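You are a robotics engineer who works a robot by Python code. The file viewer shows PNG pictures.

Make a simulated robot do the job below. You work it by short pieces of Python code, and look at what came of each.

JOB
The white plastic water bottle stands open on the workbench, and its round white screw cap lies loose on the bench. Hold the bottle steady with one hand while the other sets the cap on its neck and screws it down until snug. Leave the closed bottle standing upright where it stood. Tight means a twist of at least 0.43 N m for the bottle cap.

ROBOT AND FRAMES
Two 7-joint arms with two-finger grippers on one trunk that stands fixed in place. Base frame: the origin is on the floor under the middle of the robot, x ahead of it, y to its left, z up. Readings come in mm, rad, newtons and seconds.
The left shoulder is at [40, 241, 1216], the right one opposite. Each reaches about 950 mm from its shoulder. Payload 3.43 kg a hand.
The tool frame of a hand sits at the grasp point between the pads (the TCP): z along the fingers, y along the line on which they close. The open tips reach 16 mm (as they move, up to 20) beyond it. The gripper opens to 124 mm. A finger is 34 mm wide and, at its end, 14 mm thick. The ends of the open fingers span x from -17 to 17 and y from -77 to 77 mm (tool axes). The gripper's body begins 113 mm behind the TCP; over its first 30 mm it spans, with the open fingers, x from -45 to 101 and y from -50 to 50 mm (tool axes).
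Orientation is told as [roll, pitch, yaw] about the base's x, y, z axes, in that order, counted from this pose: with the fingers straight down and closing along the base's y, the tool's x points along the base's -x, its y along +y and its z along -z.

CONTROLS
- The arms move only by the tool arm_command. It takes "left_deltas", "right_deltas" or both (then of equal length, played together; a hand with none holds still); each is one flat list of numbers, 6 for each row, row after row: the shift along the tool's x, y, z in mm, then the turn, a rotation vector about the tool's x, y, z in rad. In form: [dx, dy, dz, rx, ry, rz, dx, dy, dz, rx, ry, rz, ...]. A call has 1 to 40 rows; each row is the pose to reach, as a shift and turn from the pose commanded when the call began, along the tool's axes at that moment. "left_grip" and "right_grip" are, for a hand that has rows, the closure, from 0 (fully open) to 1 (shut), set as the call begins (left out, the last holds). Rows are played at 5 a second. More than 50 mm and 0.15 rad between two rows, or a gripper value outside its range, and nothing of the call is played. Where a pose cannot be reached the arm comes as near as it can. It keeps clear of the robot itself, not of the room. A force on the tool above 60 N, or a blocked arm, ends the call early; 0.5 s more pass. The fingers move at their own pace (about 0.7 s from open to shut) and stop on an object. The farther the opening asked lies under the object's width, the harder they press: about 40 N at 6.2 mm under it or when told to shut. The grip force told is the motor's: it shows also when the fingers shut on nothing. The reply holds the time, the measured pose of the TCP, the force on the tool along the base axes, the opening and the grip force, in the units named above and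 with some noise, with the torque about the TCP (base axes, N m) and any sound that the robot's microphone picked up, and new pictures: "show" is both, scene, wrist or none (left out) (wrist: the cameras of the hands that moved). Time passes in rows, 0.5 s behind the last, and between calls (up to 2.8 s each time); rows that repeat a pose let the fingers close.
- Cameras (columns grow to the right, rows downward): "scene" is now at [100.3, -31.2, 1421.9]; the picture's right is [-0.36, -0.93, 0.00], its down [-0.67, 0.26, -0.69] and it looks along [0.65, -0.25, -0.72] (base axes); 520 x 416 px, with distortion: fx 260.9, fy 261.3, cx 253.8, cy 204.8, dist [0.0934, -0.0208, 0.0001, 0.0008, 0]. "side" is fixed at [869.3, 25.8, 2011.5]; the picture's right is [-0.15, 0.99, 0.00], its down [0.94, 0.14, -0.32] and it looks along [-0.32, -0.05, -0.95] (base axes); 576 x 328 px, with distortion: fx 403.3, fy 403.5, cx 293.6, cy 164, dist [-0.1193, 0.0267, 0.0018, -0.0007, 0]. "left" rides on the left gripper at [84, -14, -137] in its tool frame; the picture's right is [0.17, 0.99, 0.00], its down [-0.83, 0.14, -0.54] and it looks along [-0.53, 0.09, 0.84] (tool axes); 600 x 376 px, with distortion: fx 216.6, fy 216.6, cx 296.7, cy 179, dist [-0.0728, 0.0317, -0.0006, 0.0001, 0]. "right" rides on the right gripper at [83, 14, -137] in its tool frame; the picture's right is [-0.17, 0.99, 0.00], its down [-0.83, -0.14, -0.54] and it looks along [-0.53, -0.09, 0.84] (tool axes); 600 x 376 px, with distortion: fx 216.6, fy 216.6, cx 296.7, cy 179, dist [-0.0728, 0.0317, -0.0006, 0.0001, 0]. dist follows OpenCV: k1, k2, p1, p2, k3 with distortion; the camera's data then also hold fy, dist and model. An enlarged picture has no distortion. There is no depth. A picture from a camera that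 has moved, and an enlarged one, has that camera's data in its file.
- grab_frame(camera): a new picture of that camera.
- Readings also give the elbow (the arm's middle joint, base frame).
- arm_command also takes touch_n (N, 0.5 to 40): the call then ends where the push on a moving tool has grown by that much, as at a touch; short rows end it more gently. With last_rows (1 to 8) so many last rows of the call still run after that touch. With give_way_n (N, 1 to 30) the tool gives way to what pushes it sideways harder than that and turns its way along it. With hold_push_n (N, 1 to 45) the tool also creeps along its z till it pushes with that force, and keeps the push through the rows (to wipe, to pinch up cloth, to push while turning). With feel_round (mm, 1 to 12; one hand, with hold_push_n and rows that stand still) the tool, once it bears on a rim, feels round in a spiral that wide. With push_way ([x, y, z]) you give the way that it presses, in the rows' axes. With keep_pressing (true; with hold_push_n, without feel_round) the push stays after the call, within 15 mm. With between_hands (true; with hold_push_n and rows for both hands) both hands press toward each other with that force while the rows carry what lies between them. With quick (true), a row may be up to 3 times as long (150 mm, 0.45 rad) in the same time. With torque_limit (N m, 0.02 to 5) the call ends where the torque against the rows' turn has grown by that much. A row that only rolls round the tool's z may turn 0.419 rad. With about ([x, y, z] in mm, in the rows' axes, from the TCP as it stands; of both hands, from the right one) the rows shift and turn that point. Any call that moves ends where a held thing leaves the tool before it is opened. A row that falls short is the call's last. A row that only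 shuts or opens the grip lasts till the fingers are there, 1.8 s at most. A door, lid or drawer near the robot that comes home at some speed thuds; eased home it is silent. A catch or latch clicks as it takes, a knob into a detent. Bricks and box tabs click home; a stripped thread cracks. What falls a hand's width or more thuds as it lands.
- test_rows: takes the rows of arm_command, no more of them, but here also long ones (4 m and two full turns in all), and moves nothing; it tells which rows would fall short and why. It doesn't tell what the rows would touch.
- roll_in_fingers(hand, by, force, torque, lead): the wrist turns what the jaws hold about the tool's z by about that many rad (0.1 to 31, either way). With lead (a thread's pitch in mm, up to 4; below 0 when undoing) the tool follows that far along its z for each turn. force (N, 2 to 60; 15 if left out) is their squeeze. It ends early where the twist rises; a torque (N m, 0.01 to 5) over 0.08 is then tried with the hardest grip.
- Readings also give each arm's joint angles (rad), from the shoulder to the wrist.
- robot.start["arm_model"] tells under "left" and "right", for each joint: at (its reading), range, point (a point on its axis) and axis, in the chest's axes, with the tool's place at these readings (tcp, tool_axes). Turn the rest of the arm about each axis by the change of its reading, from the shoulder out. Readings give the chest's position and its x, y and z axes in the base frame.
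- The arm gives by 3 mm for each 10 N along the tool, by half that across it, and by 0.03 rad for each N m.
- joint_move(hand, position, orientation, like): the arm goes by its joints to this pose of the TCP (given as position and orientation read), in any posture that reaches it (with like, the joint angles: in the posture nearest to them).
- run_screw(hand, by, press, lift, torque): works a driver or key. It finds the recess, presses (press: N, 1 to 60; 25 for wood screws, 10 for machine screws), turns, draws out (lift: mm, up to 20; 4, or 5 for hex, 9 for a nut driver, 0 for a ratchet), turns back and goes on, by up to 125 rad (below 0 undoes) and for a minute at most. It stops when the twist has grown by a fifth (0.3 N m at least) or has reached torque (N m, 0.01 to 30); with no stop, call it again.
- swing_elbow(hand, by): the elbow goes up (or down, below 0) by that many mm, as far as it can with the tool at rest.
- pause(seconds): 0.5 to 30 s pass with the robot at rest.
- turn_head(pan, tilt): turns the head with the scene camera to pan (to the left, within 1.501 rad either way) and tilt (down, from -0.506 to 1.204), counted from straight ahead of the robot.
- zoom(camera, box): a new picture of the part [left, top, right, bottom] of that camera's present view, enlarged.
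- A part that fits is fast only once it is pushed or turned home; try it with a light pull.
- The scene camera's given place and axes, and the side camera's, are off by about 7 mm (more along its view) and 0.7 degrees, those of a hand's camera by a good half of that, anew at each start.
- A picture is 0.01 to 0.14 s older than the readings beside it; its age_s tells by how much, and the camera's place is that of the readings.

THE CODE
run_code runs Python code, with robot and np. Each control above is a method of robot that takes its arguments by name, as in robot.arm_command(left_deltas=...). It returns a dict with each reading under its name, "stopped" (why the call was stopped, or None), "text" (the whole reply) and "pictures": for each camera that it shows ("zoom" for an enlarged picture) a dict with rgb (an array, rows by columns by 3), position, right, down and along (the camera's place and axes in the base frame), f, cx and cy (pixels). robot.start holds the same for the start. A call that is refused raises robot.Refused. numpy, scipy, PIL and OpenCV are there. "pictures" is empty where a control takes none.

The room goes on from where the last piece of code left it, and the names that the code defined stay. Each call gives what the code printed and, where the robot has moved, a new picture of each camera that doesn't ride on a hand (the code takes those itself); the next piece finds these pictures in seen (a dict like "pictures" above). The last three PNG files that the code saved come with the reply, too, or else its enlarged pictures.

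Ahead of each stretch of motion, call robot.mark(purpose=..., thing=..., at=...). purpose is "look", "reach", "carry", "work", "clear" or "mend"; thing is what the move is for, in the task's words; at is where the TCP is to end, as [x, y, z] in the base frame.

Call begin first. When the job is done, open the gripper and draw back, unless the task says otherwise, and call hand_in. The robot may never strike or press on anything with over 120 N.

Request:
begin()

```text
The code runs in /workdir/runs/start0.
t: 0.0
left_position: [403.8, 100.1, 1116.4]
left_orientation: [0.001, -0.001, -0.071]
left_force: [0.7, 1.0, -0.4]
left_torque: [-0.01, 0.03, 0.01]
left_opening: 124.1
left_gripper_force: 0.1
left_joint angles: [1.859, 0.607, -1.464, 2.054, -1.948, 2.094, -2.443]
left_elbow: [344.8, 425.2, 1305.6]
right_position: [354.6, -218.7, 1112.7]
right_orientation: [0.001, 0.001, -0.07]
right_force: [0.2, -0.9, 0.0]
right_torque: [0.05, -0.01, -0.03]
right_opening: 124.2
right_gripper_force: 0.0
right_joint angles: [1.758, 0.97, -1.299, 2.293, -2.03, 2.283, -2.519]
right_elbow: [267.4, -524.4, 1265.6]
chest position: [0.4, -0.3, 1216.1]
chest axes: [[1.0, 0.0, 0.0], [0.0, 1.0, 0.0], [0.0, 0.0, 1.0]]
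head pan, tilt: [-0.37, 0.805]
at 0 s; pictures: scene, side
```

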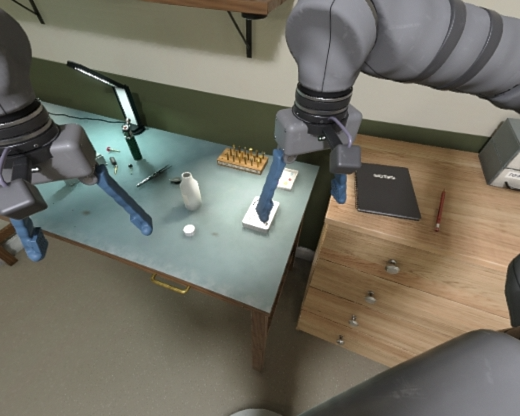

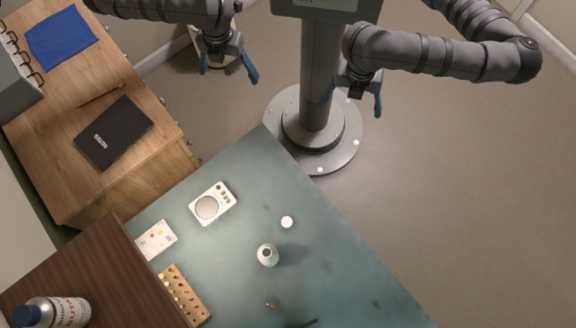

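```python
from PIL import Image
import cv2
print(robot.start.keys())
print(robot.start['arm_model'])
for k,p in robot.start['pictures'].items():
    print(k,{a:b for a,b in p.items() if a!='rgb'})
z1=robot.zoom(camera='scene',box=[150,160,230,245])
z2=robot.zoom(camera='side',box=[240,205,310,275])
for z in (z1,z2):
    print(z['text']); print({a:(b if a!='rgb' else b.shape) for a,b in z['pictures']['zoom'].items()})
```

```text
dict_keys(['stopped', 'text', 't', 'left_position', 'left_orientation', 'left_force', 'left_torque', 'left_opening', 'left_gripper_force', 'left_joint angles', 'left_elbow', 'right_position', 'right_orientation', 'right_force', 'right_torque', 'right_opening', 'right_gripper_force', 'right_joint angles', 'right_elbow', 'chest position', 'chest axes', 'head pan, tilt', 'pictures', 'arm_model'])
{'left': {'at': [1.85895, 0.60807, -1.46398, 2.05478, -1.94709, 2.09422, -2.44346], 'range': [[-1.15192, 2.96706], [-0.40143, 2.56563], [-2.56563, 2.56563], [0.03491, 2.51327], [-2.86234, 2.86234], [-2.86234, 2.86234], [-3.00197, 3.00197]], 'point': [[40.0, 168.3, 0.0], [40.0, 241.2, 0.0], [126.5, 304.0, 25.6], [344.3, 425.0, 93.7], [383.0, 323.7, 117.2], [403.2, 100.1, 145.5], [403.2, 100.1, 90.5]], 'axis': [[0.0, -1.0, 0.0], [-0.2842, 0.0, 0.9588], [-0.7869, -0.5713, -0.2332], [0.341, -0.0876, -0.936], [-0.0891, 0.9882, -0.1249], [0.6006, 0.6236, 0.5005], [-0.0008, 0.0002, 1.0]], 'slides': [False, False, False, False, False, False, False], 'tcp': [403.4, 100.1, -99.5], 'tool_axes': [[-0.9976, 0.0689, -0.0008], [0.0689, 0.9976, -0.0002], [0.0008, -0.0002, -1.0]]}, 'right': {'at': [1.75772, 0.97058, -1.2987, 2.29336, -2.02964, 2.28202, -2.51764], 'range': [[-1.15192, 2.96706], [-0.40143, 2.56563], [-2.56563, 2.56563], [0.03491, 2.51327], [-2.86234, 2.86234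], [-2.86234, 2.86234], [-3.00197, 3.00197]], 'point': [[40.0, -168.4, 0.0], [40.0, -241.3, 0.0], [101.0, -331.9, 11.5], [266.1, -526.5, 51.3], [313.5, -433.1, 87.8], [354.6, -217.3, 142.0], [354.6, -217.3, 87.0]], 'axis': [[0.0, -1.0, 0.0], [0.1859, 0.0, -0.9826], [0.555, -0.8252, 0.105], [-0.397, -0.1518, 0.9052], [0.1814, 0.9538, 0.2396], [-0.4555, 0.7366, -0.4999], [-0.0001, 0.0003, -1.0]], 'slides': [False, False, False, False, False, False, False], 'tcp': [354.5, -217.2, -103.0], 'tool_axes': [[-0.9976, 0.07, 0.0002], [0.07, 0.9976, 0.0002], [-0.0001, 0.0003, -1.0]]}}
scene {'position': array([ 100.3,  -31.2, 1421.9]), 'right': array([-0.3621, -0.9321,  0.    ]), 'down': array([-0.6711,  0.2607, -0.694 ]), 'along': array([ 0.6469, -0.2513, -0.72  ]), 'f': 260.9, 'cx': 253.8, 'cy': 204.8, 'fy': 261.3, 'dist': array([ 0.0934, -0.0208,  0.0001,  0.0008,  0.    ]), 'model': 'radial', 'age_s': 0.04}
right {'position': array([ 272.2, -198.3, 1249.3]), 'right': array([0.2336, 0.9724, 0.0011]), 'down': array([ 0.819 , -0.1974,  0.5389]), 'along': array([ 0.5242, -0.1249, -0.8424]), 'f': 216.6, 'cx': 296.7, 'cy': 179.0, 'fy': 216.6, 'dist': array([-0.0728,  0.0317, -0.0006,  0.0001,  0.    ]), 'model': 'radial', 'age_s': 0.022}
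left {'position': array([ 319. ,   92.4, 1253.6]), 'right': array([-9.720e-02,  9.953e-01, -5.000e-04]), 'down': array([0.8373, 0.0821, 0.5405]), 'along': array([ 0.5379,  0.0522, -0.8414]), 'f': 216.6, 'cx': 296.7, 'cy': 179.0, 'fy': 216.6, 'dist': array([-0.0728,  0.0317, -0.0006,  0.0001,  0.    ]), 'model': 'radial', 'age_s': 0.038}
side {'position': array([ 869.3,   25.8, 2011.5]), 'right': array([-0.1464,  0.9892,  0.    ]), 'down': array([ 0.9369,  0.1386, -0.3208]), 'along': array([-0.3174, -0.047 , -0.9471]), 'f': 403.3, 'cx': 293.6, 'cy': 164.0, 'fy': 403.5, 'dist': array([-0.1193,  0.0267,  0.0018, -0.0007,  0.    ]), 'model': 'radial', 'age_s': 0.04}
4.93 times; it has an f, cx and cy of its own
{'position': array([ 100.3,  -31.2, 1421.9]), 'right': array([-0.3621, -0.9321,  0.    ]), 'down': array([-0.6711,  0.2607, -0.694 ]), 'along': array([ 0.6469, -0.2513, -0.72  ]), 'f': 1286.4, 'cx': 571.0, 'cy': 219.9, 'age_s': 0.04, 'rgb': (417, 520, 3)}
4.60 times; it has an f, cx and cy of its own
{'position': array([ 869.3,   25.8, 2011.5]), 'right': array([-0.1464,  0.9892,  0.    ]), 'down': array([ 0.9369,  0.1386, -0.3208]), 'along': array([-0.3174, -0.047 , -0.9471]), 'f': 1854.6, 'cx': 374.2, 'cy': -188.5, 'age_s': 0.04, 'rgb': (326, 576, 3)}
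at 0 s; pictures: 002_zoom.png, 003_zoom.png
```

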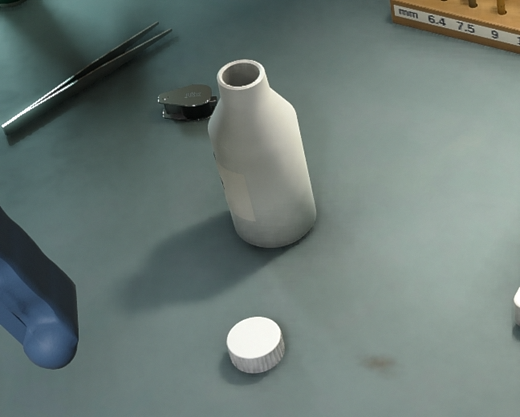

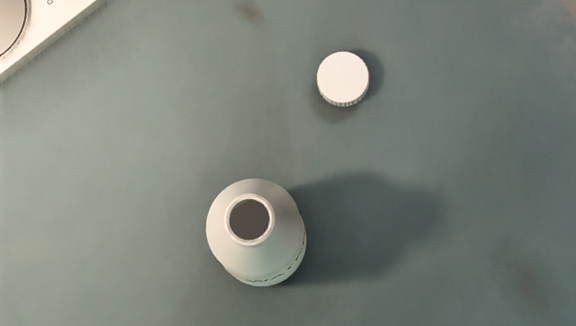

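```python
from scipy.spatial.transform import Rotation as Rot
def ray(p,u,v):
    if 'dist' in p and p['dist'] is not None:
        K=np.array([[p['f'],0,p['cx']],[0,p.get('fy',p['f']),p['cy']],[0,0,1.]])
        x,y=cv2.undistortPoints(np.array([[[u,v]]],float),K,np.array(p['dist'],float))[0,0]
    else:
        x=(u-p['cx'])/p['f']; y=(v-p['cy'])/p['f']
    d=x*np.array(p['right'])+y*np.array(p['down'])+np.array(p['along'])
    return np.array(p['position'],float), d/np.linalg.norm(d)
def proj(p,X):
    X=np.atleast_2d(np.array(X,float))-p['position']
    c=np.stack([X@p['right'],X@p['down'],X@p['along']],1)
    K=np.array([[p['f'],0,p['cx']],[0,p.get('fy',p['f']),p['cy']],[0,0,1.]])
    d=np.array(p['dist'],float) if 'dist' in p else np.zeros(5)
    return cv2.projectPoints(c,np.zeros(3),np.zeros(3),K,d)[0][:,0]
def tri(rays):
    A=np.zeros((3,3));b=np.zeros(3)
    for o,d in rays:
        M=np.eye(3)-np.outer(d,d);A+=M;b+=M@o
    X=np.linalg.solve(A,b)
    return X,[round(float(np.linalg.norm(np.cross(X-o,d))),1) for o,d in rays]
def onz(r,z):
    o,d=r; return o+d*(z-o[2])/d[2]
a=z1['pictures']['zoom'];b=z2['pictures']['zoom']
print('neck',tri([ray(a,241,73.5),ray(b,249,219)]))
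print('cap',tri([ray(a,254,337),ray(b,342.5,76.5)]))
for k in ('left','right'):
    im=robot.grab_frame(camera=k)['pictures'][k]
    Image.fromarray(im['rgb']).resize((1200,752),Image.LANCZOS).save(k+'.png')
Image.fromarray(robot.start['pictures']['side']['rgb']).resize((1440,820),Image.LANCZOS).save('side.png')
```

```text
neck (array([758.73595473, -64.89730018, 904.75560374]), [0.1, 0.1])
cap (array([646.32475036, -29.00585092, 788.36607362]), [0.5, 0.5])
at 0 s; pictures: left.png, right.png, side.png
```

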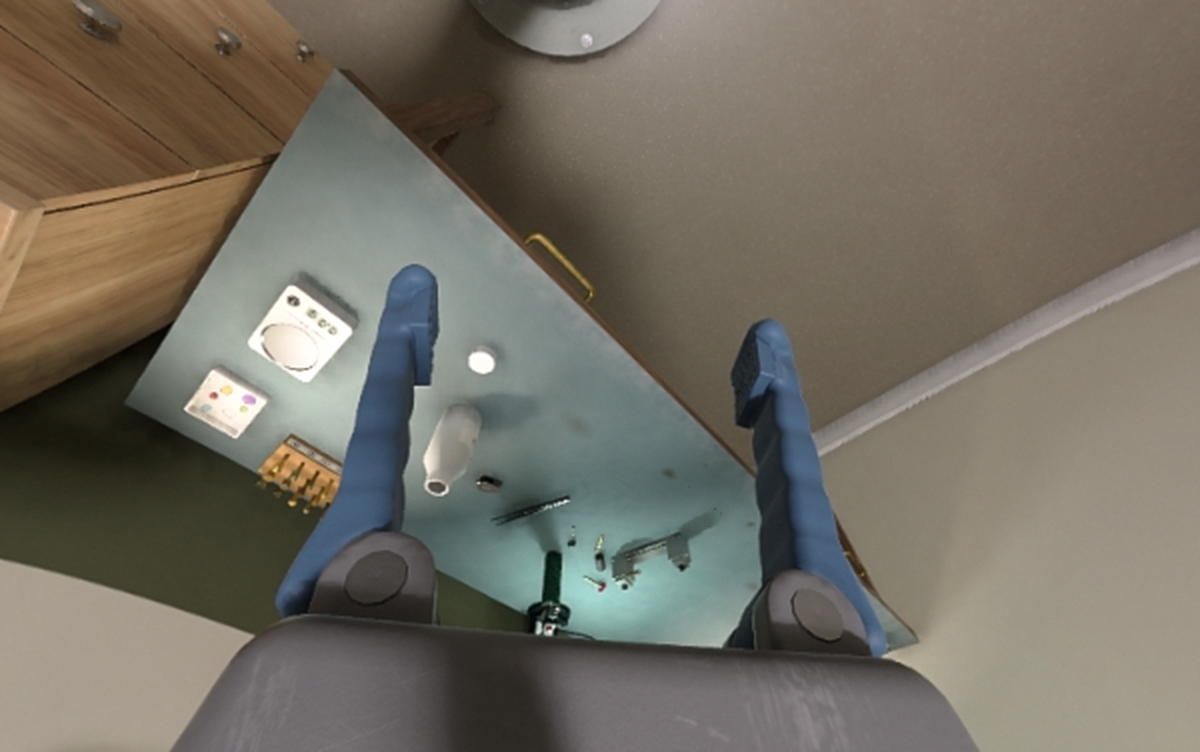

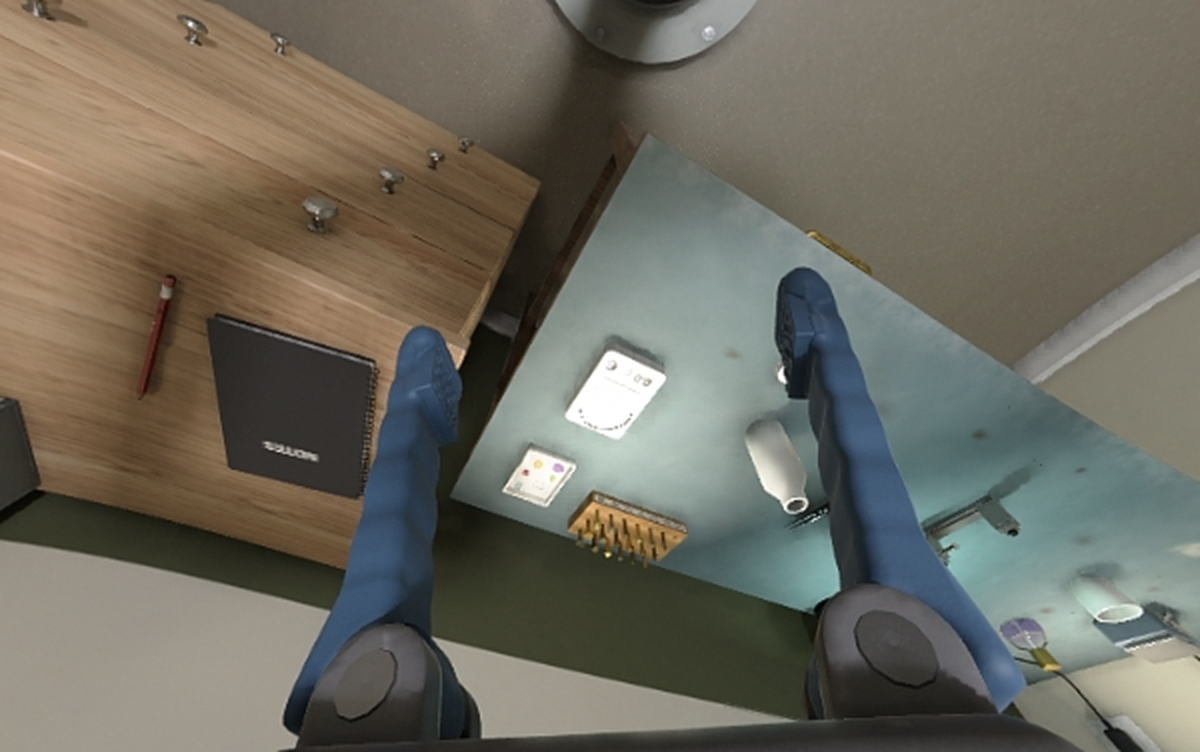

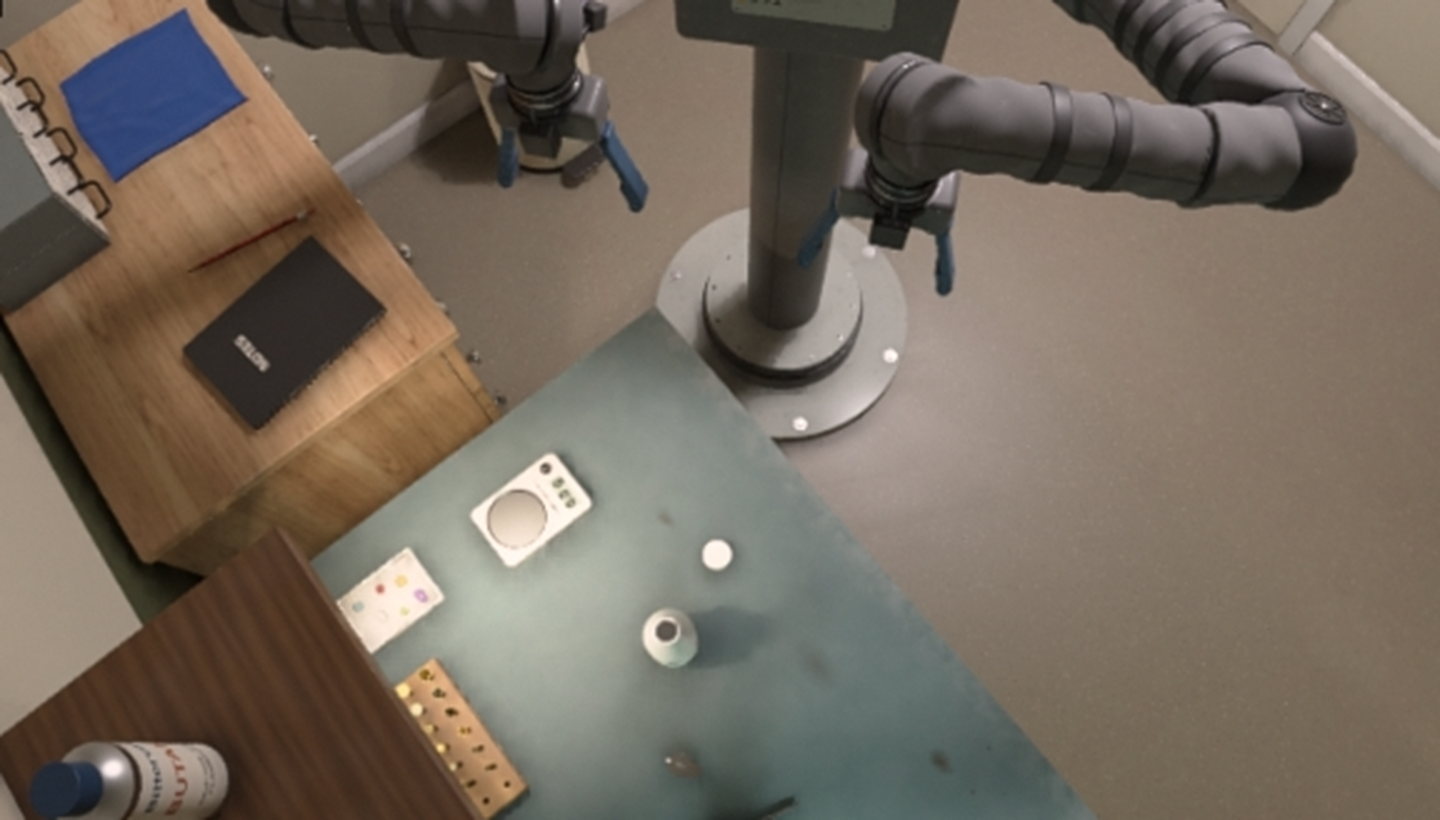

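```python
z3=robot.zoom(camera='left',box=[190,165,270,255])
z4=robot.zoom(camera='right',box=[350,175,430,265])
z5=robot.zoom(camera='scene',box=[100,0,340,130])
for z in (z3,z4,z5):
    print(z['text']); print({a:(b if a!='rgb' else b.shape) for a,b in z['pictures']['zoom'].items()})
```

```text
4.09 times; it has an f, cx and cy of its own
{'position': array([ 319. ,   92.4, 1253.6]), 'right': array([-9.720e-02,  9.953e-01, -5.000e-04]), 'down': array([0.8373, 0.0821, 0.5405]), 'along': array([ 0.5379,  0.0522, -0.8414]), 'f': 885.3, 'cx': 577.8, 'cy': 58.0, 'age_s': 0.038, 'rgb': (377, 600, 3)}
4.05 times; it has an f, cx and cy of its own
{'position': array([ 272.2, -198.3, 1249.3]), 'right': array([0.2336, 0.9724, 0.0011]), 'down': array([ 0.819 , -0.1974,  0.5389]), 'along': array([ 0.5242, -0.1249, -0.8424]), 'f': 877.7, 'cx': -87.2, 'cy': 16.3, 'age_s': 0.022, 'rgb': (377, 600, 3)}
2.23 times; it has an f, cx and cy of its own
{'position': array([ 100.3,  -31.2, 1421.9]), 'right': array([-0.3621, -0.9321,  0.    ]), 'down': array([-0.6711,  0.2607, -0.694 ]), 'along': array([ 0.6469, -0.2513, -0.72  ]), 'f': 580.7, 'cx': 331.3, 'cy': 451.3, 'age_s': 0.04, 'rgb': (417, 520, 3)}
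at 0 s; pictures: 006_zoom.png, 007_zoom.png, 008_zoom.png
```

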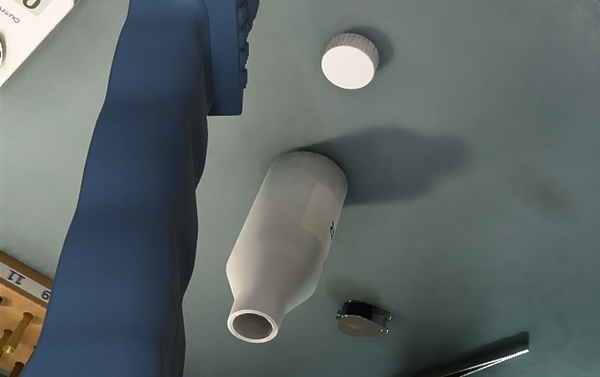

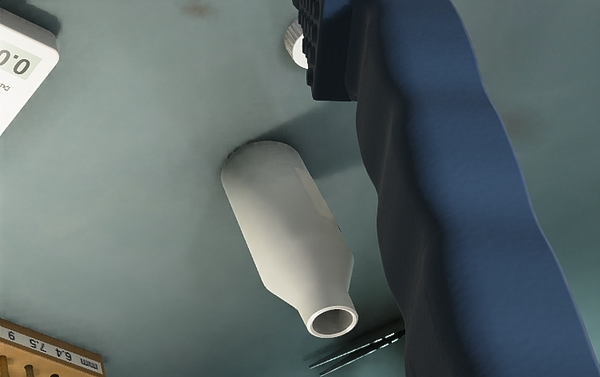

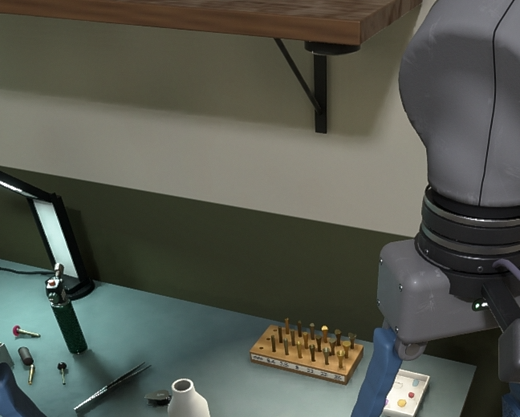

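```python
c=z3['pictures']['zoom'];d=z4['pictures']['zoom'];e=z5['pictures']['zoom']
P=robot.start['pictures']
rn=[ray(a,241,73.5),ray(b,249,219),ray(c,252,325.5),ray(d,332,321.5)]
print('neck',tri(rn), tri(rn[2:]))
rc=[ray(a,254,337),ray(b,342.5,76.5),ray(c,348,67)]
print('cap',tri(rc))
# bench corner
print('corner',tri([ray(P['scene'],270,312),ray(P['side'],657/2.5,307/2.5),ray(P['left'],336/2,68/2),ray(P['right'],647/2,133/2)]))
print('far corner',tri([ray(P['scene'],319,166),ray(P['left'],124/2,403/2),ray(P['right'],451/2,496/2)]))
print('stain',tri([ray(a,378,362),ray(b,249,13),ray(d,197,9)]))
print('shelf corner',tri([ray(e,360,20),ray(P['side'],279/2.5,528/2.5)]))
print('drawer corner',tri([ray(P['right'],465/2,349/2),ray(P['side'],457/2.5,333/2.5)]))
print('loupe',tri([ray(a,187,97),ray(c,361,323)]))
print('torch top',tri([ray(e,58,270),ray(P['left'],546/2,630/2)]), 'base',tri([ray(e,77,348),ray(P['left'],554/2,556/2)]))
N=tri(rn)[0];C=tri(rc)[0]
for p,w,X in ((a,49,N),(b,51,N),(c,51,N),(a,55,C),(b,52,C),(b,100,N-[0,0,45])):
    print(w*((X-p['position'])@p['along'])/p['f'])
```

```text
neck (array([756.82106742, -61.3118556 , 902.3902461 ]), [4.8, 4.1, 6.3, 6.1]) (array([747.55096468, -57.28122661, 906.87697331]), [3.7, 3.7])
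cap (array([645.62502948, -27.38061878, 782.95411394]), [4.6, 1.4, 5.3])
corner (array([ 325.48317752, -157.43818031,  774.31343396]), [5.9, 2.0, 5.0, 3.3])
far corner (array([ 780.22865874, -568.48565185,  773.17512511]), [7.9, 5.3, 3.8])
stain (array([608.18321601, -95.83113773, 774.58562145]), [2.8, 3.4, 6.0])
shelf corner (array([ 770.52478038, -324.51290292, 1300.90483967]), [1.5, 1.5])
drawer corner (array([ 450.34220003, -369.57244275,  902.04811407]), [3.8, 3.8])
loupe (array([905.67342256, -28.28227354, 771.09148051]), [6.4, 6.4])
torch top (array([1301.02767074,   89.78588796,  821.21289698]), [11.4, 11.4]) base (array([1130.27436774,   91.6434583 ,  749.58796084]), [6.7, 6.7])
30.71327963389915
29.980523474155586
30.128083239484024
34.71071159557925
34.68488414605062
61.08338285002944
at 0 s; pictures: none, as the robot has not moved
```

```python
R0=np.diag([-1.,1,-1])
def Rm(o): return Rot.from_euler('xyz',o).as_matrix()@R0
def ori(R): return Rot.from_matrix(R@R0.T).as_euler('xyz')
AM=robot.start['arm_model']; CH=np.array(robot.start['chest position'])
def fk(h,q,pts=False):
    m=AM[h]; R=np.eye(3); t=np.zeros(3); out=[]
    for i in range(7):
        ax=np.array(m['axis'][i]);ax=ax/np.linalg.norm(ax);p=np.array(m['point'][i])
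        out.append(R@p+t+CH)
        Ri=Rot.from_rotvec(ax*(q[i]-m['at'][i])).as_matrix()
        t=R@(p-Ri@p)+t; R=R@Ri
    T=R@np.array(m['tcp'])+t+CH; RR=R@np.array(m['tool_axes']).T
    return (T,RR,out) if pts else (T,RR)
for q4 in (0.035,0.2,0.3,0.5,0.7,0.9,1.1):
    q=list(AM['right']['at']);q[3]=q4
    T,R,o=fk('right',q,True);print(q4,np.linalg.norm(o[5]-o[1]))
S=robot.start
def rows_from(p0,Rz,poses):
    out=[]
    for p,R in poses:
        out+=list(Rz.T@(np.array(p)-p0))+list(Rot.from_matrix(Rz.T@R).as_rotvec())
    return [float(x) for x in out]
for h in ('right','left'):
    p0=np.array(S[h+'_position']);Rz=Rm(S[h+'_orientation'])
    for tgt in ([752,-60,915],[645,-27,785]):
        r=robot.test_rows(**{h+'_deltas':rows_from(p0,Rz,[(tgt,Rz)])})
        print(h,tgt,r['text'])
print(r.keys())
```

```text
0.035 699.8952758896575
0.2 701.6706769919821
0.3 700.4283991673256
0.5 692.7112326522619
0.7 678.0892697150892
0.9 656.7097096594431
1.1 628.7879640197194
right [752, -60, 915] right hand would fall short: row 1 (row 1: joint 7 at its end (1 is at the shoulder); short by 58.0 mm and 0.0 rad; no clear posture reaches the last pose from here; it does with the tool turned by [0.349, -0.401, 0.0] rad about the base axes)
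right [645, -27, 785] every row is in reach
left [752, -60, 915] left hand would fall short: row 1 (row 1: joint 7 at its end (1 is at the shoulder); short by 97.0 mm and 0.017 rad; no clear posture reaches the last pose from here)
left [645, -27, 785] every row is in reach
dict_keys(['stopped', 'text', 'every row is in reach', 'pictures'])
at 0 s; pictures: scene, side
```

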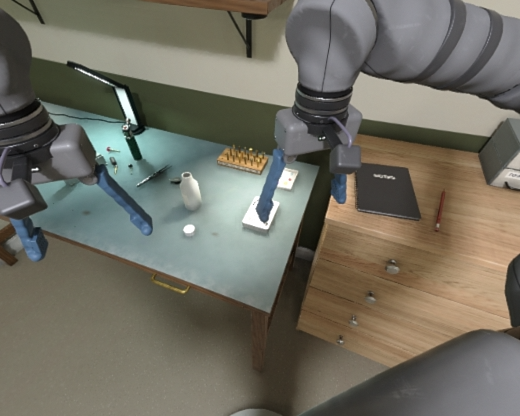

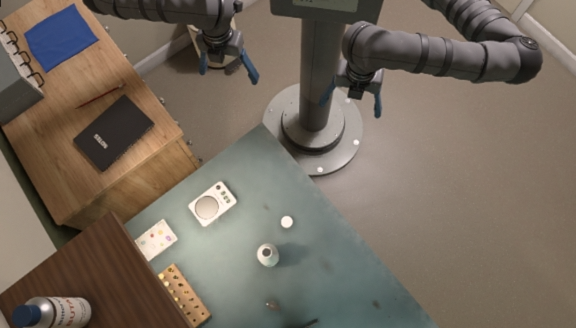

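```python
from scipy.optimize import least_squares
from scipy.spatial.transform import Slerp
from scipy.interpolate import CubicSpline
def Rside(head,pitch):
    h=np.radians(head);p=np.radians(pitch)
    z=np.array([np.cos(p)*np.cos(h),np.cos(p)*np.sin(h),-np.sin(p)])
    x=np.array([np.sin(p)*np.cos(h),np.sin(p)*np.sin(h),np.cos(p)])
    return np.stack([x,np.cross(z,x),z],1)
def bez(ctrl,s):
    c=[np.array(x,float) for x in ctrl]
    while len(c)>1: c=[(1-s)*c[i]+s*c[i+1] for i in range(len(c)-1)]
    return c[0]
def ease(n,ramp=0.3):
    t=(np.arange(n)+.5)/n
    v=np.minimum(1,np.minimum(t,1-t)/ramp); v=np.sin(v*np.pi/2)
    return np.cumsum(v)/v.sum()
def path(ctrl,Ra,Rb,n):
    rv=Rot.from_matrix(Ra.T@Rb).as_rotvec()
    return [(bez(ctrl,s),Ra@Rot.from_rotvec(rv*s).as_matrix()) for s in ease(n)]
def simik(h,q,poses):
    q=np.array(q,float);lo,hi=np.array(AM[h]['range']).T;out=[]
    for p,R in poses:
        q0=q.copy()
        def f(x):
            T,RR=fk(h,x)
            return np.r_[(T-p),300*Rot.from_matrix(RR@R.T).as_rotvec(),3*(x-q0)*[2,2,1.5,1,1,1,1]]
        q=least_squares(f,np.clip(q,lo+1e-4,hi-1e-4),bounds=(lo,hi)).x; out.append(q)
    return np.array(out)
np.set_printoptions(precision=2,suppress=True,linewidth=160)
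pl=np.array(S['left_position']);Rl=Rm(S['left_orientation']);pr=np.array(S['right_position']);Rr=Rm(S['right_orientation'])
for head,pitch in ((-50,20),(-40,15),(-30,15),(-55,15)):
    RL=Rside(head,pitch);G=np.array([754,-60,825.])
    pre=np.array([620,170,900.])
    ps=path([pl,[520,200,1050],pre],Rl,RL,24)+path([pre,G-RL[:,2]*140,G],RL,RL,10)+path([G,[675,-95,825]],RL,RL,4)
    qs=simik('left',S['left_joint angles'],ps)
    print(head,pitch,qs[[12,23,28,33,37]],fk('left',qs[33],True)[2][3])
    print(robot.test_rows(left_deltas=rows_from(pl,Rl,ps))['text'])
for yaw in (-0.07,-0.3):
    RR=Rm([0,0,yaw])
    ps=path([pr,[600,-60,1000],[645,-27,850]],Rr,RR,16)+path([[645,-27,850],[645,-27,790]],RR,RR,3)+path([[645,-27,790],[675,-95,915]],RR,RR,5)
    qs=simik('right',S['right_joint angles'],ps);print(qs[[15,18,23]],fk('right',qs[18],True)[2][3])
    print(robot.test_rows(right_deltas=rows_from(pr,Rr,ps))['text'])
def circ(c,r,n=72):
    t=np.linspace(0,2*np.pi,n);return np.array(c)+np.stack([r*np.cos(t),r*np.sin(t),0*t],1)
def overlay(p,circs,name,s=2):
    im=cv2.resize(p['rgb'],None,fx=s,fy=s,interpolation=cv2.INTER_CUBIC)
    for c_,r_ in circs:
        for u,v in proj(p,circ(c_,r_)):
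            cv2.circle(im,(int(round((u+.5)*s-.5)),int(round((v+.5)*s-.5))),1,(255,0,0),-1)
    Image.fromarray(im).save(name)
n_=onz(ray(a,241,73.5),903)
overlay(a,[(n_,15),(n_-[0,0,17],15),(n_-[0,0,48],30.5),(n_-[0,0,135],30.5)],'o.png')
```

```text
-50 20 [[ 1.47  1.07 -1.51  1.82 -1.35  1.16 -1.81]
 [ 1.02  1.03 -1.49  1.73 -0.5   0.13 -1.53]
 [ 1.1   0.67 -1.61  1.49 -0.47 -0.01 -1.45]
 [ 1.03  0.24 -1.47  0.91 -0.51  0.17 -1.6 ]
 [ 1.04  0.34 -1.63  1.29 -0.36 -0.18 -1.49]] [ 353.78  297.5  1032.38]
every row is in reach
-40 15 [[ 1.44  1.13 -1.52  1.89 -1.31  0.99 -1.74]
 [ 0.81  1.01 -1.32  1.82 -0.61 -0.15 -1.34]
 [ 0.91  0.65 -1.44  1.59 -0.44 -0.3  -1.44]
 [ 0.89  0.23 -1.3   1.01 -0.68 -0.08 -1.44]
 [ 0.86  0.31 -1.44  1.33 -0.44 -0.4  -1.48]] [328.68 294.48 994.32]
every row is in reach
-30 15 [[ 1.43  1.18 -1.53  1.98 -1.39  0.85 -1.56]
 [ 1.33  0.96 -2.02  1.91 -0.58 -0.7  -0.8 ]
 [ 1.24  0.56 -1.97  1.67 -0.35 -0.85 -0.86]
 [ 1.17  0.19 -1.91  1.08 -0.48 -0.61 -0.77]
 [ 1.15  0.22 -1.93  1.36 -0.27 -0.89 -0.89]] [ 372.93  281.24 1064.59]
every row is in reach
-55 15 [[ 1.46  1.05 -1.52  1.76 -1.27  1.2  -1.95]
 [ 0.97  1.   -1.45  1.63 -0.13  0.34 -2.06]
 [ 0.99  0.65 -1.47  1.36 -0.12  0.24 -2.04]
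 [ 1.02  0.2  -1.47  0.76 -0.16  0.42 -2.11]
 [ 0.91  0.33 -1.42  1.19 -0.09  0.07 -2.1 ]] [ 353.23  282.55 1027.52]
every row is in reach
[[ 1.4   0.11 -1.63  0.93 -2.17  1.69 -2.75]
 [ 1.32  0.06 -1.66  0.81 -2.16  1.58 -2.75]
 [ 1.5   0.21 -1.61  0.92 -2.16  1.79 -2.92]] [ 395.17 -231.75 1120.51]
every row is in reach
[[ 1.39  0.11 -1.62  0.93 -2.19  1.7  -2.52]
 [ 1.31  0.06 -1.64  0.81 -2.17  1.58 -2.53]
 [ 1.49  0.21 -1.59  0.92 -2.17  1.8  -2.69]] [ 394.69 -231.93 1118.74]
every row is in reach
at 0 s; pictures: scene, side, o.png
```

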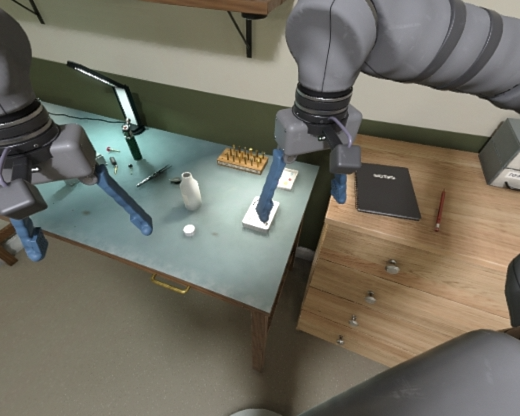

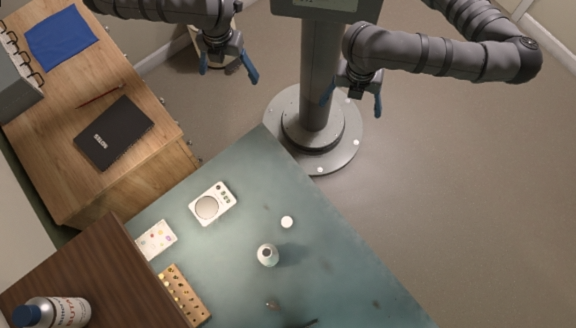

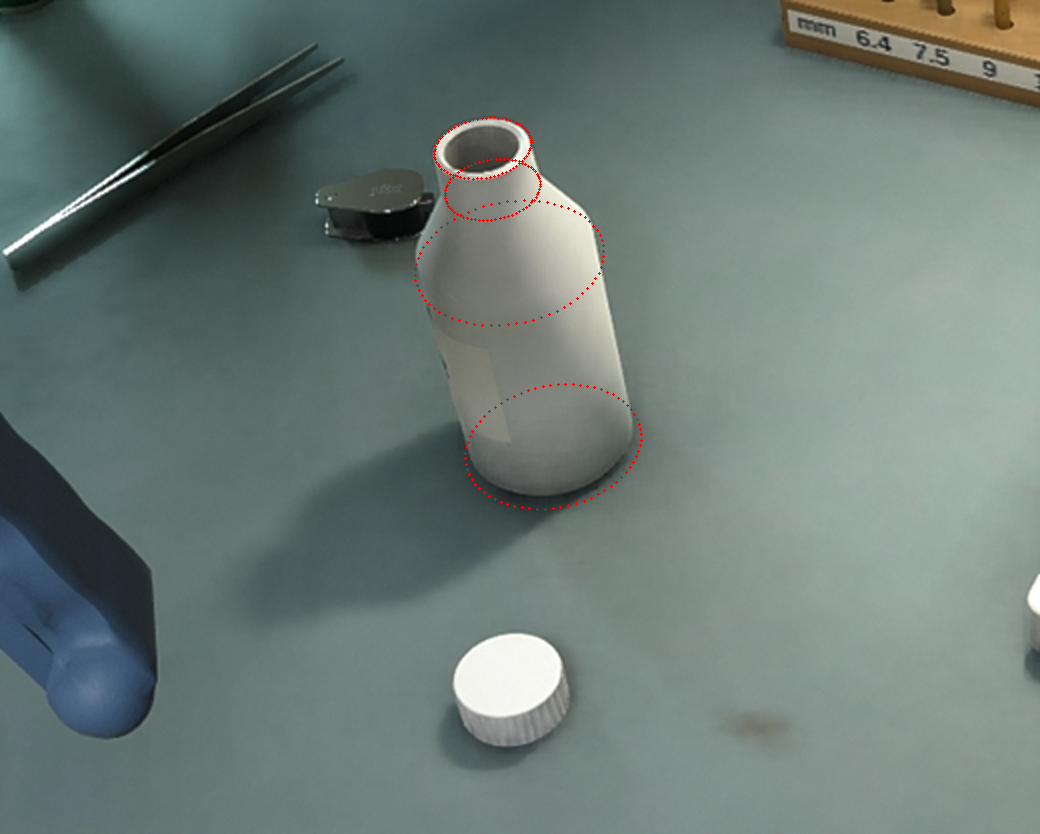

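```python
def Rlow(head,pitch): return Rside(head,pitch)@np.diag([-1.,-1,1])
for head,pitch in ((-45,35),(-35,35),(-30,35),(-20,35),(-30,40),(-40,40),(-30,30)):
    RL=Rlow(head,pitch);G=np.array([754,-60,830.])
    pre=np.array([620,150,920.])
    ps=path([pl,[520,160,1050],pre],Rl,RL,24)+path([pre,G-RL[:,2]*140,G],RL,RL,10)+path([G,[675,-95,830]],RL,RL,4)
    qs=simik('left',S['left_joint angles'],ps)
    print(head,pitch,qs[[12,23,28,33,37]],fk('left',qs[33],True)[2][3])
    print(robot.test_rows(left_deltas=rows_from(pl,Rl,ps))['text'])
```

```text
-45 35 [[ 1.65  0.94 -1.61  2.16 -2.22  1.33 -2.67]
 [ 1.4   0.97 -1.79  1.87 -2.27  0.38 -2.77]
 [ 1.33  0.62 -1.73  1.59 -2.43  0.44 -2.61]
 [ 1.28  0.22 -1.82  1.01 -1.97  0.24 -2.92]
 [ 1.16  0.3  -1.66  1.36 -2.72  0.52 -2.46]] [ 387.5   289.67 1105.18]
every row is in reach
-35 35 [[ 1.66  0.91 -1.62  2.18 -2.32  1.41 -2.54]
 [ 1.38  0.96 -1.78  1.95 -2.77  0.58 -2.29]
 [ 1.32  0.59 -1.74  1.68 -2.86  0.68 -2.21]
 [ 1.25  0.21 -1.77  1.1  -2.67  0.44 -2.27]
 [ 1.15  0.27 -1.62  1.37 -2.86  0.71 -2.34]] [ 384.85  287.41 1096.31]
left hand would fall short: row 37, 38 (row 37: joint 5 at its end (1 is at the shoulder); short by 24.0 mm and 0.0 rad; another posture of the arm reaches the last pose)
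-30 35 [[ 1.67  0.89 -1.63  2.19 -2.36  1.45 -2.49]
 [ 1.23  0.95 -1.6   1.99 -2.86  0.75 -2.33]
 [ 1.16  0.57 -1.5   1.69 -2.86  0.86 -2.42]
 [ 1.19  0.2  -1.66  1.12 -2.82  0.58 -2.25]
 [ 1.42  0.15 -2.02  1.36 -2.86  0.7  -1.85]] [ 378.67  284.03 1078.72]
left hand would fall short: row 27, 28, 29, 30, 31, 32, 33, 34, 35, 36, 37, 38 (row 27: joint 5 at its end (1 is at the shoulder); short by 35.0 mm and 0.0 rad; another posture of the arm reaches the last pose)
-20 35 [[ 1.68  0.85 -1.64  2.2  -2.43  1.54 -2.39]
 [ 1.03  0.9  -1.31  1.99 -2.86  1.   -2.48]
 [ 1.73  0.29 -2.25  1.68 -2.86  0.85 -1.57]
 [ 1.56 -0.05 -2.43  1.12 -2.86  0.59 -1.28]
 [ 1.71 -0.2  -2.57  1.37 -2.86  0.78 -1.08]] [ 405.01  201.53 1190.19]
left hand would fall short: row 20, 21, 22, 23, 24, 25, 26, 27, 28, 29, 30, 31, 32, 33, 34, 35, 36, 37, 38 (row 20: joint 5 at its end (1 is at the shoulder); short by 13.0 mm and 0.035 rad; another posture of the arm reaches the last pose)
-30 40 [[ 1.68  0.87 -1.62  2.16 -2.31  1.49 -2.53]
 [ 1.42  0.92 -1.79  1.97 -2.73  0.76 -2.31]
 [ 1.38  0.53 -1.76  1.68 -2.79  0.85 -2.24]
 [ 1.28  0.17 -1.77  1.08 -2.6   0.6  -2.34]
 [ 1.45  0.14 -2.07  1.38 -2.86  0.73 -1.8 ]] [ 389.5   272.67 1105.27]
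left hand would fall short: row 38 (row 38: joint 5 at its end (1 is at the shoulder); short by 7.0 mm and 0.0 rad; another posture of the arm reaches the last pose)
-40 40 [[ 1.67  0.9  -1.61  2.14 -2.23  1.42 -2.65]
 [ 1.42  0.95 -1.78  1.9  -2.4   0.57 -2.66]
 [ 1.37  0.58 -1.74  1.61 -2.49  0.63 -2.54]
 [ 1.29  0.19 -1.77  1.03 -2.19  0.43 -2.76]
 [ 1.24  0.26 -1.73  1.36 -2.72  0.67 -2.38]] [ 389.37  280.92 1107.56]
every row is in reach
-30 30 [[ 1.66  0.92 -1.63  2.23 -2.41  1.41 -2.44]
 [ 0.68  0.88 -0.96  2.   -2.86  0.84 -2.73]
 [ 0.79  0.53 -1.05  1.68 -2.86  0.85 -2.82]
 [ 0.95  0.19 -1.23  1.1  -2.86  0.58 -2.66]
 [ 1.08  0.26 -1.51  1.33 -2.86  0.69 -2.4 ]] [ 343.37  281.55 1011.85]
left hand would fall short: row 26, 27, 28, 29, 30, 31, 32, 33, 34, 35, 36, 37, 38 (row 26: joint 5, 7 at its end (1 is at the shoulder); short by 24.0 mm and 0.0 rad; another posture of the arm reaches the last pose)
at 0 s; pictures: scene, side
```

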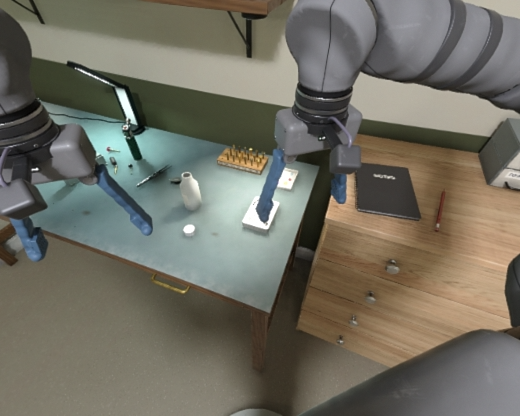

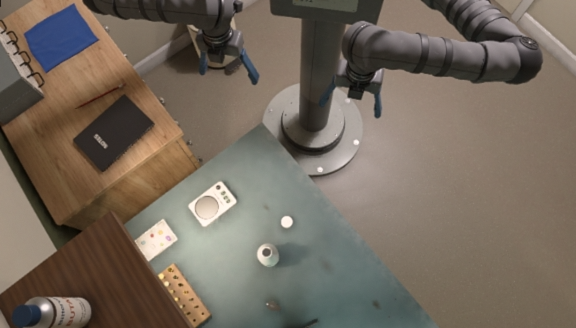

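```python
st=dict(S); CMD={'left':(pl,Rl),'right':(pr,Rr)}
def meas(h,s=None):
    s=s or st
    return np.array(s[h+'_position'],float),Rm(s[h+'_orientation'])
def go(left=None,right=None,test=False,**kw):
    global st
    args={}
    for h,ps in (('left',left),('right',right)):
        if ps is not None: args[h+'_deltas']=rows_from(*CMD[h],ps)
    if test: return robot.test_rows(**args)['text']
    r=robot.arm_command(**args,**kw); st=r
    for h,ps in (('left',left),('right',right)):
        if ps is not None:
            CMD[h]=(np.array(ps[-1][0],float),ps[-1][1]) if not r['stopped'] else meas(h)
    print(r['text']); return r
def steps(h,ps):
    q=[CMD[h]]+list(ps)
    return max(np.linalg.norm(q[i+1][0]-q[i][0]) for i in range(len(ps))),max(Rot.from_matrix(q[i][1].T@q[i+1][1]).magnitude() for i in range(len(ps)))
RR=Rm([0,0,-0.2]); RLpre=Rside(-64,16); RLg=Rside(-52,12); RLw=Rside(-68,12)
G=np.array([754,-60,828.]); pre=np.array([660,150,870.])
n=24
pL=path([pl,[500,210,1060],[610,240,930],pre],Rl,RLpre,n)
pR=path([pr,[520,-130,1090],[640,-32,980],[643,-27,855]],Rr,RR,n)
print(steps('left',pL),steps('right',pR))
full=pL+path([pre,G-RLg[:,2]*130,G],RLpre,RLg,10)+path([G,[672,-95,828]],RLg,RLw,5)
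print(simik('left',S['left_joint angles'],full)[::3])
t1=go(left=full,test=True);t2=go(left=pL,right=pR,test=True);print(t1,t2)
if 'every row' in t1 and 'every row' in t2:
    robot.mark(purpose='reach',thing='bottle cap (right hand) and water bottle (left hand)',at=[643,-27,855])
    r=go(left=pL,right=pR,right_grip=0.5,left_grip=0.1,show='wrist')
    for k in ('left','right'):
        Image.fromarray(r['pictures'][k]['rgb']).resize((1200,752),Image.LANCZOS).save(k+'.png')
    P1=r['pictures'];S1=r
```

```text
(np.float64(23.353862481009422), 0.12360159303585583) (np.float64(27.9972187723944), 0.006920847878936408)
[[ 1.85  0.62 -1.47  2.05 -1.94  2.09 -2.44]
 [ 1.79  0.73 -1.47  1.99 -1.88  2.   -2.42]
 [ 1.69  0.87 -1.5   1.85 -1.73  1.81 -2.37]
 [ 1.57  0.94 -1.53  1.66 -1.52  1.6  -2.31]
 [ 1.44  0.95 -1.57  1.48 -1.25  1.39 -2.25]
 [ 1.31  0.92 -1.59  1.34 -0.94  1.17 -2.19]
 [ 1.18  0.86 -1.58  1.27 -0.6   0.92 -2.12]
 [ 1.08  0.82 -1.55  1.27 -0.34  0.72 -2.1 ]
 [ 1.06  0.8  -1.54  1.28 -0.27  0.65 -2.09]
 [ 1.01  0.66 -1.5   1.27 -0.17  0.43 -2.1 ]
 [ 0.97  0.42 -1.43  1.08 -0.09  0.32 -2.16]
 [ 0.96  0.21 -1.39  0.8  -0.06  0.36 -2.24]
 [ 0.98  0.26 -1.47  0.92 -0.15  0.46 -2.2 ]]
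every row is in reach every row is in reach
t: 5.5
left_position: [660.7, 151.6, 869.8]
left_orientation: [0.003, 1.292, 2.028]
left_force: [-0.6, -0.5, 0.3]
left_torque: [0.04, 0.03, 0.04]
left_opening: 112.0
left_gripper_force: 0.0
left_joint angles: [0.709, 0.716, -0.904, 1.276, -1.056, 0.834, -1.707]
left_elbow: [245.3, 461.2, 1006.9]
right_position: [643.8, -25.4, 855.0]
right_orientation: [0.003, 0.002, -0.195]
right_force: [-1.0, 0.4, 1.2]
right_torque: [0.0, -0.02, -0.03]
right_opening: 62.3
right_gripper_force: 0.1
right_joint angles: [1.367, 0.112, -1.541, 0.944, -2.278, 1.752, -2.648]
right_elbow: [397.9, -249.9, 1140.4]
left joints allow a turn about the tool's z of: [1.396, -5.76]
right joints allow a turn about the tool's z of: [5.76, -0.349]
chest position: [0.4, -0.3, 1216.1]
chest axes: [[1.0, 0.0, 0.0], [0.0, 1.0, 0.0], [0.0, 0.0, 1.0]]
head pan, tilt: [-0.37, 0.805]
at 5 s; pictures: scene, side, left.png, right.png
```

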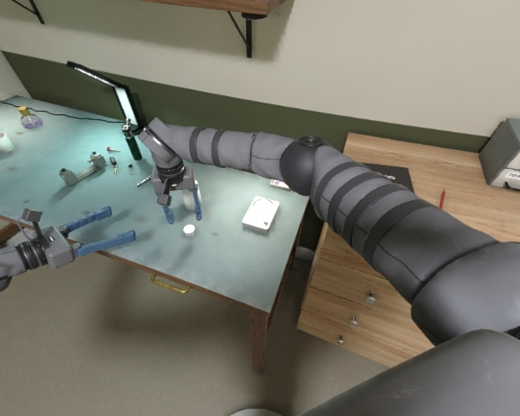

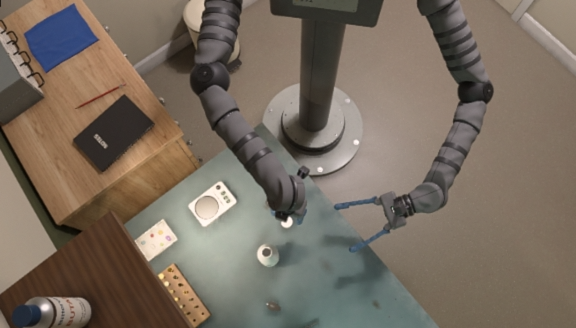

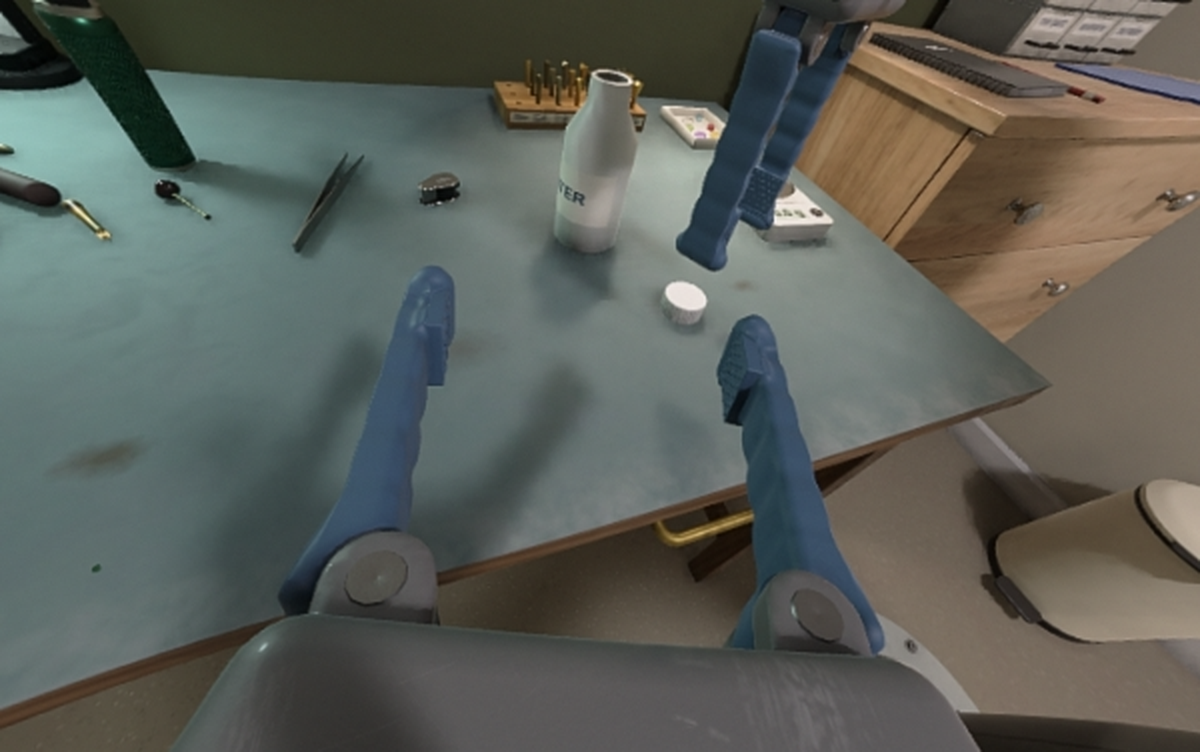

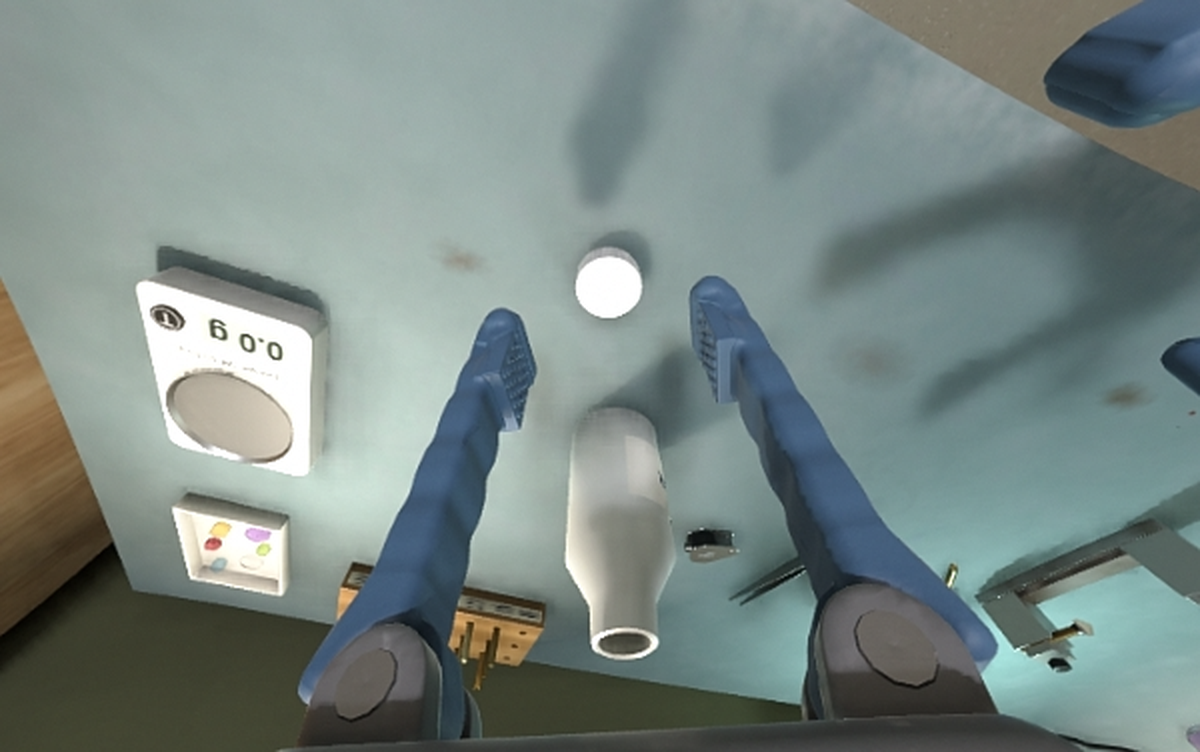

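```python
def zm(cam,box):
    z=robot.zoom(camera=cam,box=box); return z['pictures']['zoom']
f1=zm('left',[255,25,395,175]); f2=zm('right',[200,110,400,225]); f3=zm('right',[250,195,380,335])
for nme,p in (('f1',f1),('f2',f2),('f3',f3)):
    print({a_:(b_ if a_!='rgb' else b_.shape) for a_,b_ in p.items()})
    Image.fromarray(cv2.resize(p['rgb'],None,fx=2,fy=2,interpolation=cv2.INTER_CUBIC)).save(nme+'.png')
print(P1['left']['position'],P1['right']['position'])
```

```text
{'position': array([625.4, 254.8, 988.8]), 'right': array([-0.87, -0.47,  0.16]), 'down': array([-0.45,  0.61, -0.65]), 'along': array([ 0.21, -0.64, -0.74]), 'f': 524.0, 'cx': 228.7, 'cy': 386.1, 'age_s': 0.045, 'rgb': (377, 600, 3)}
{'position': array([563.1,   3.2, 991.5]), 'right': array([0.35, 0.93, 0.  ]), 'down': array([ 0.79, -0.3 ,  0.54]), 'along': array([ 0.5 , -0.19, -0.84]), 'f': 636.9, 'cx': 289.8, 'cy': 222.8, 'age_s': 0.029, 'rgb': (377, 600, 3)}
{'position': array([563.1,   3.2, 991.5]), 'right': array([0.35, 0.93, 0.  ]), 'down': array([ 0.79, -0.3 ,  0.54]), 'along': array([ 0.5 , -0.19, -0.84]), 'f': 558.4, 'cx': 250.7, 'cy': -41.3, 'age_s': 0.029, 'rgb': (377, 600, 3)}
[625.4 254.8 988.8] [563.1   3.2 991.5]
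at 5 s; pictures: f1.png, f2.png, f3.png
```

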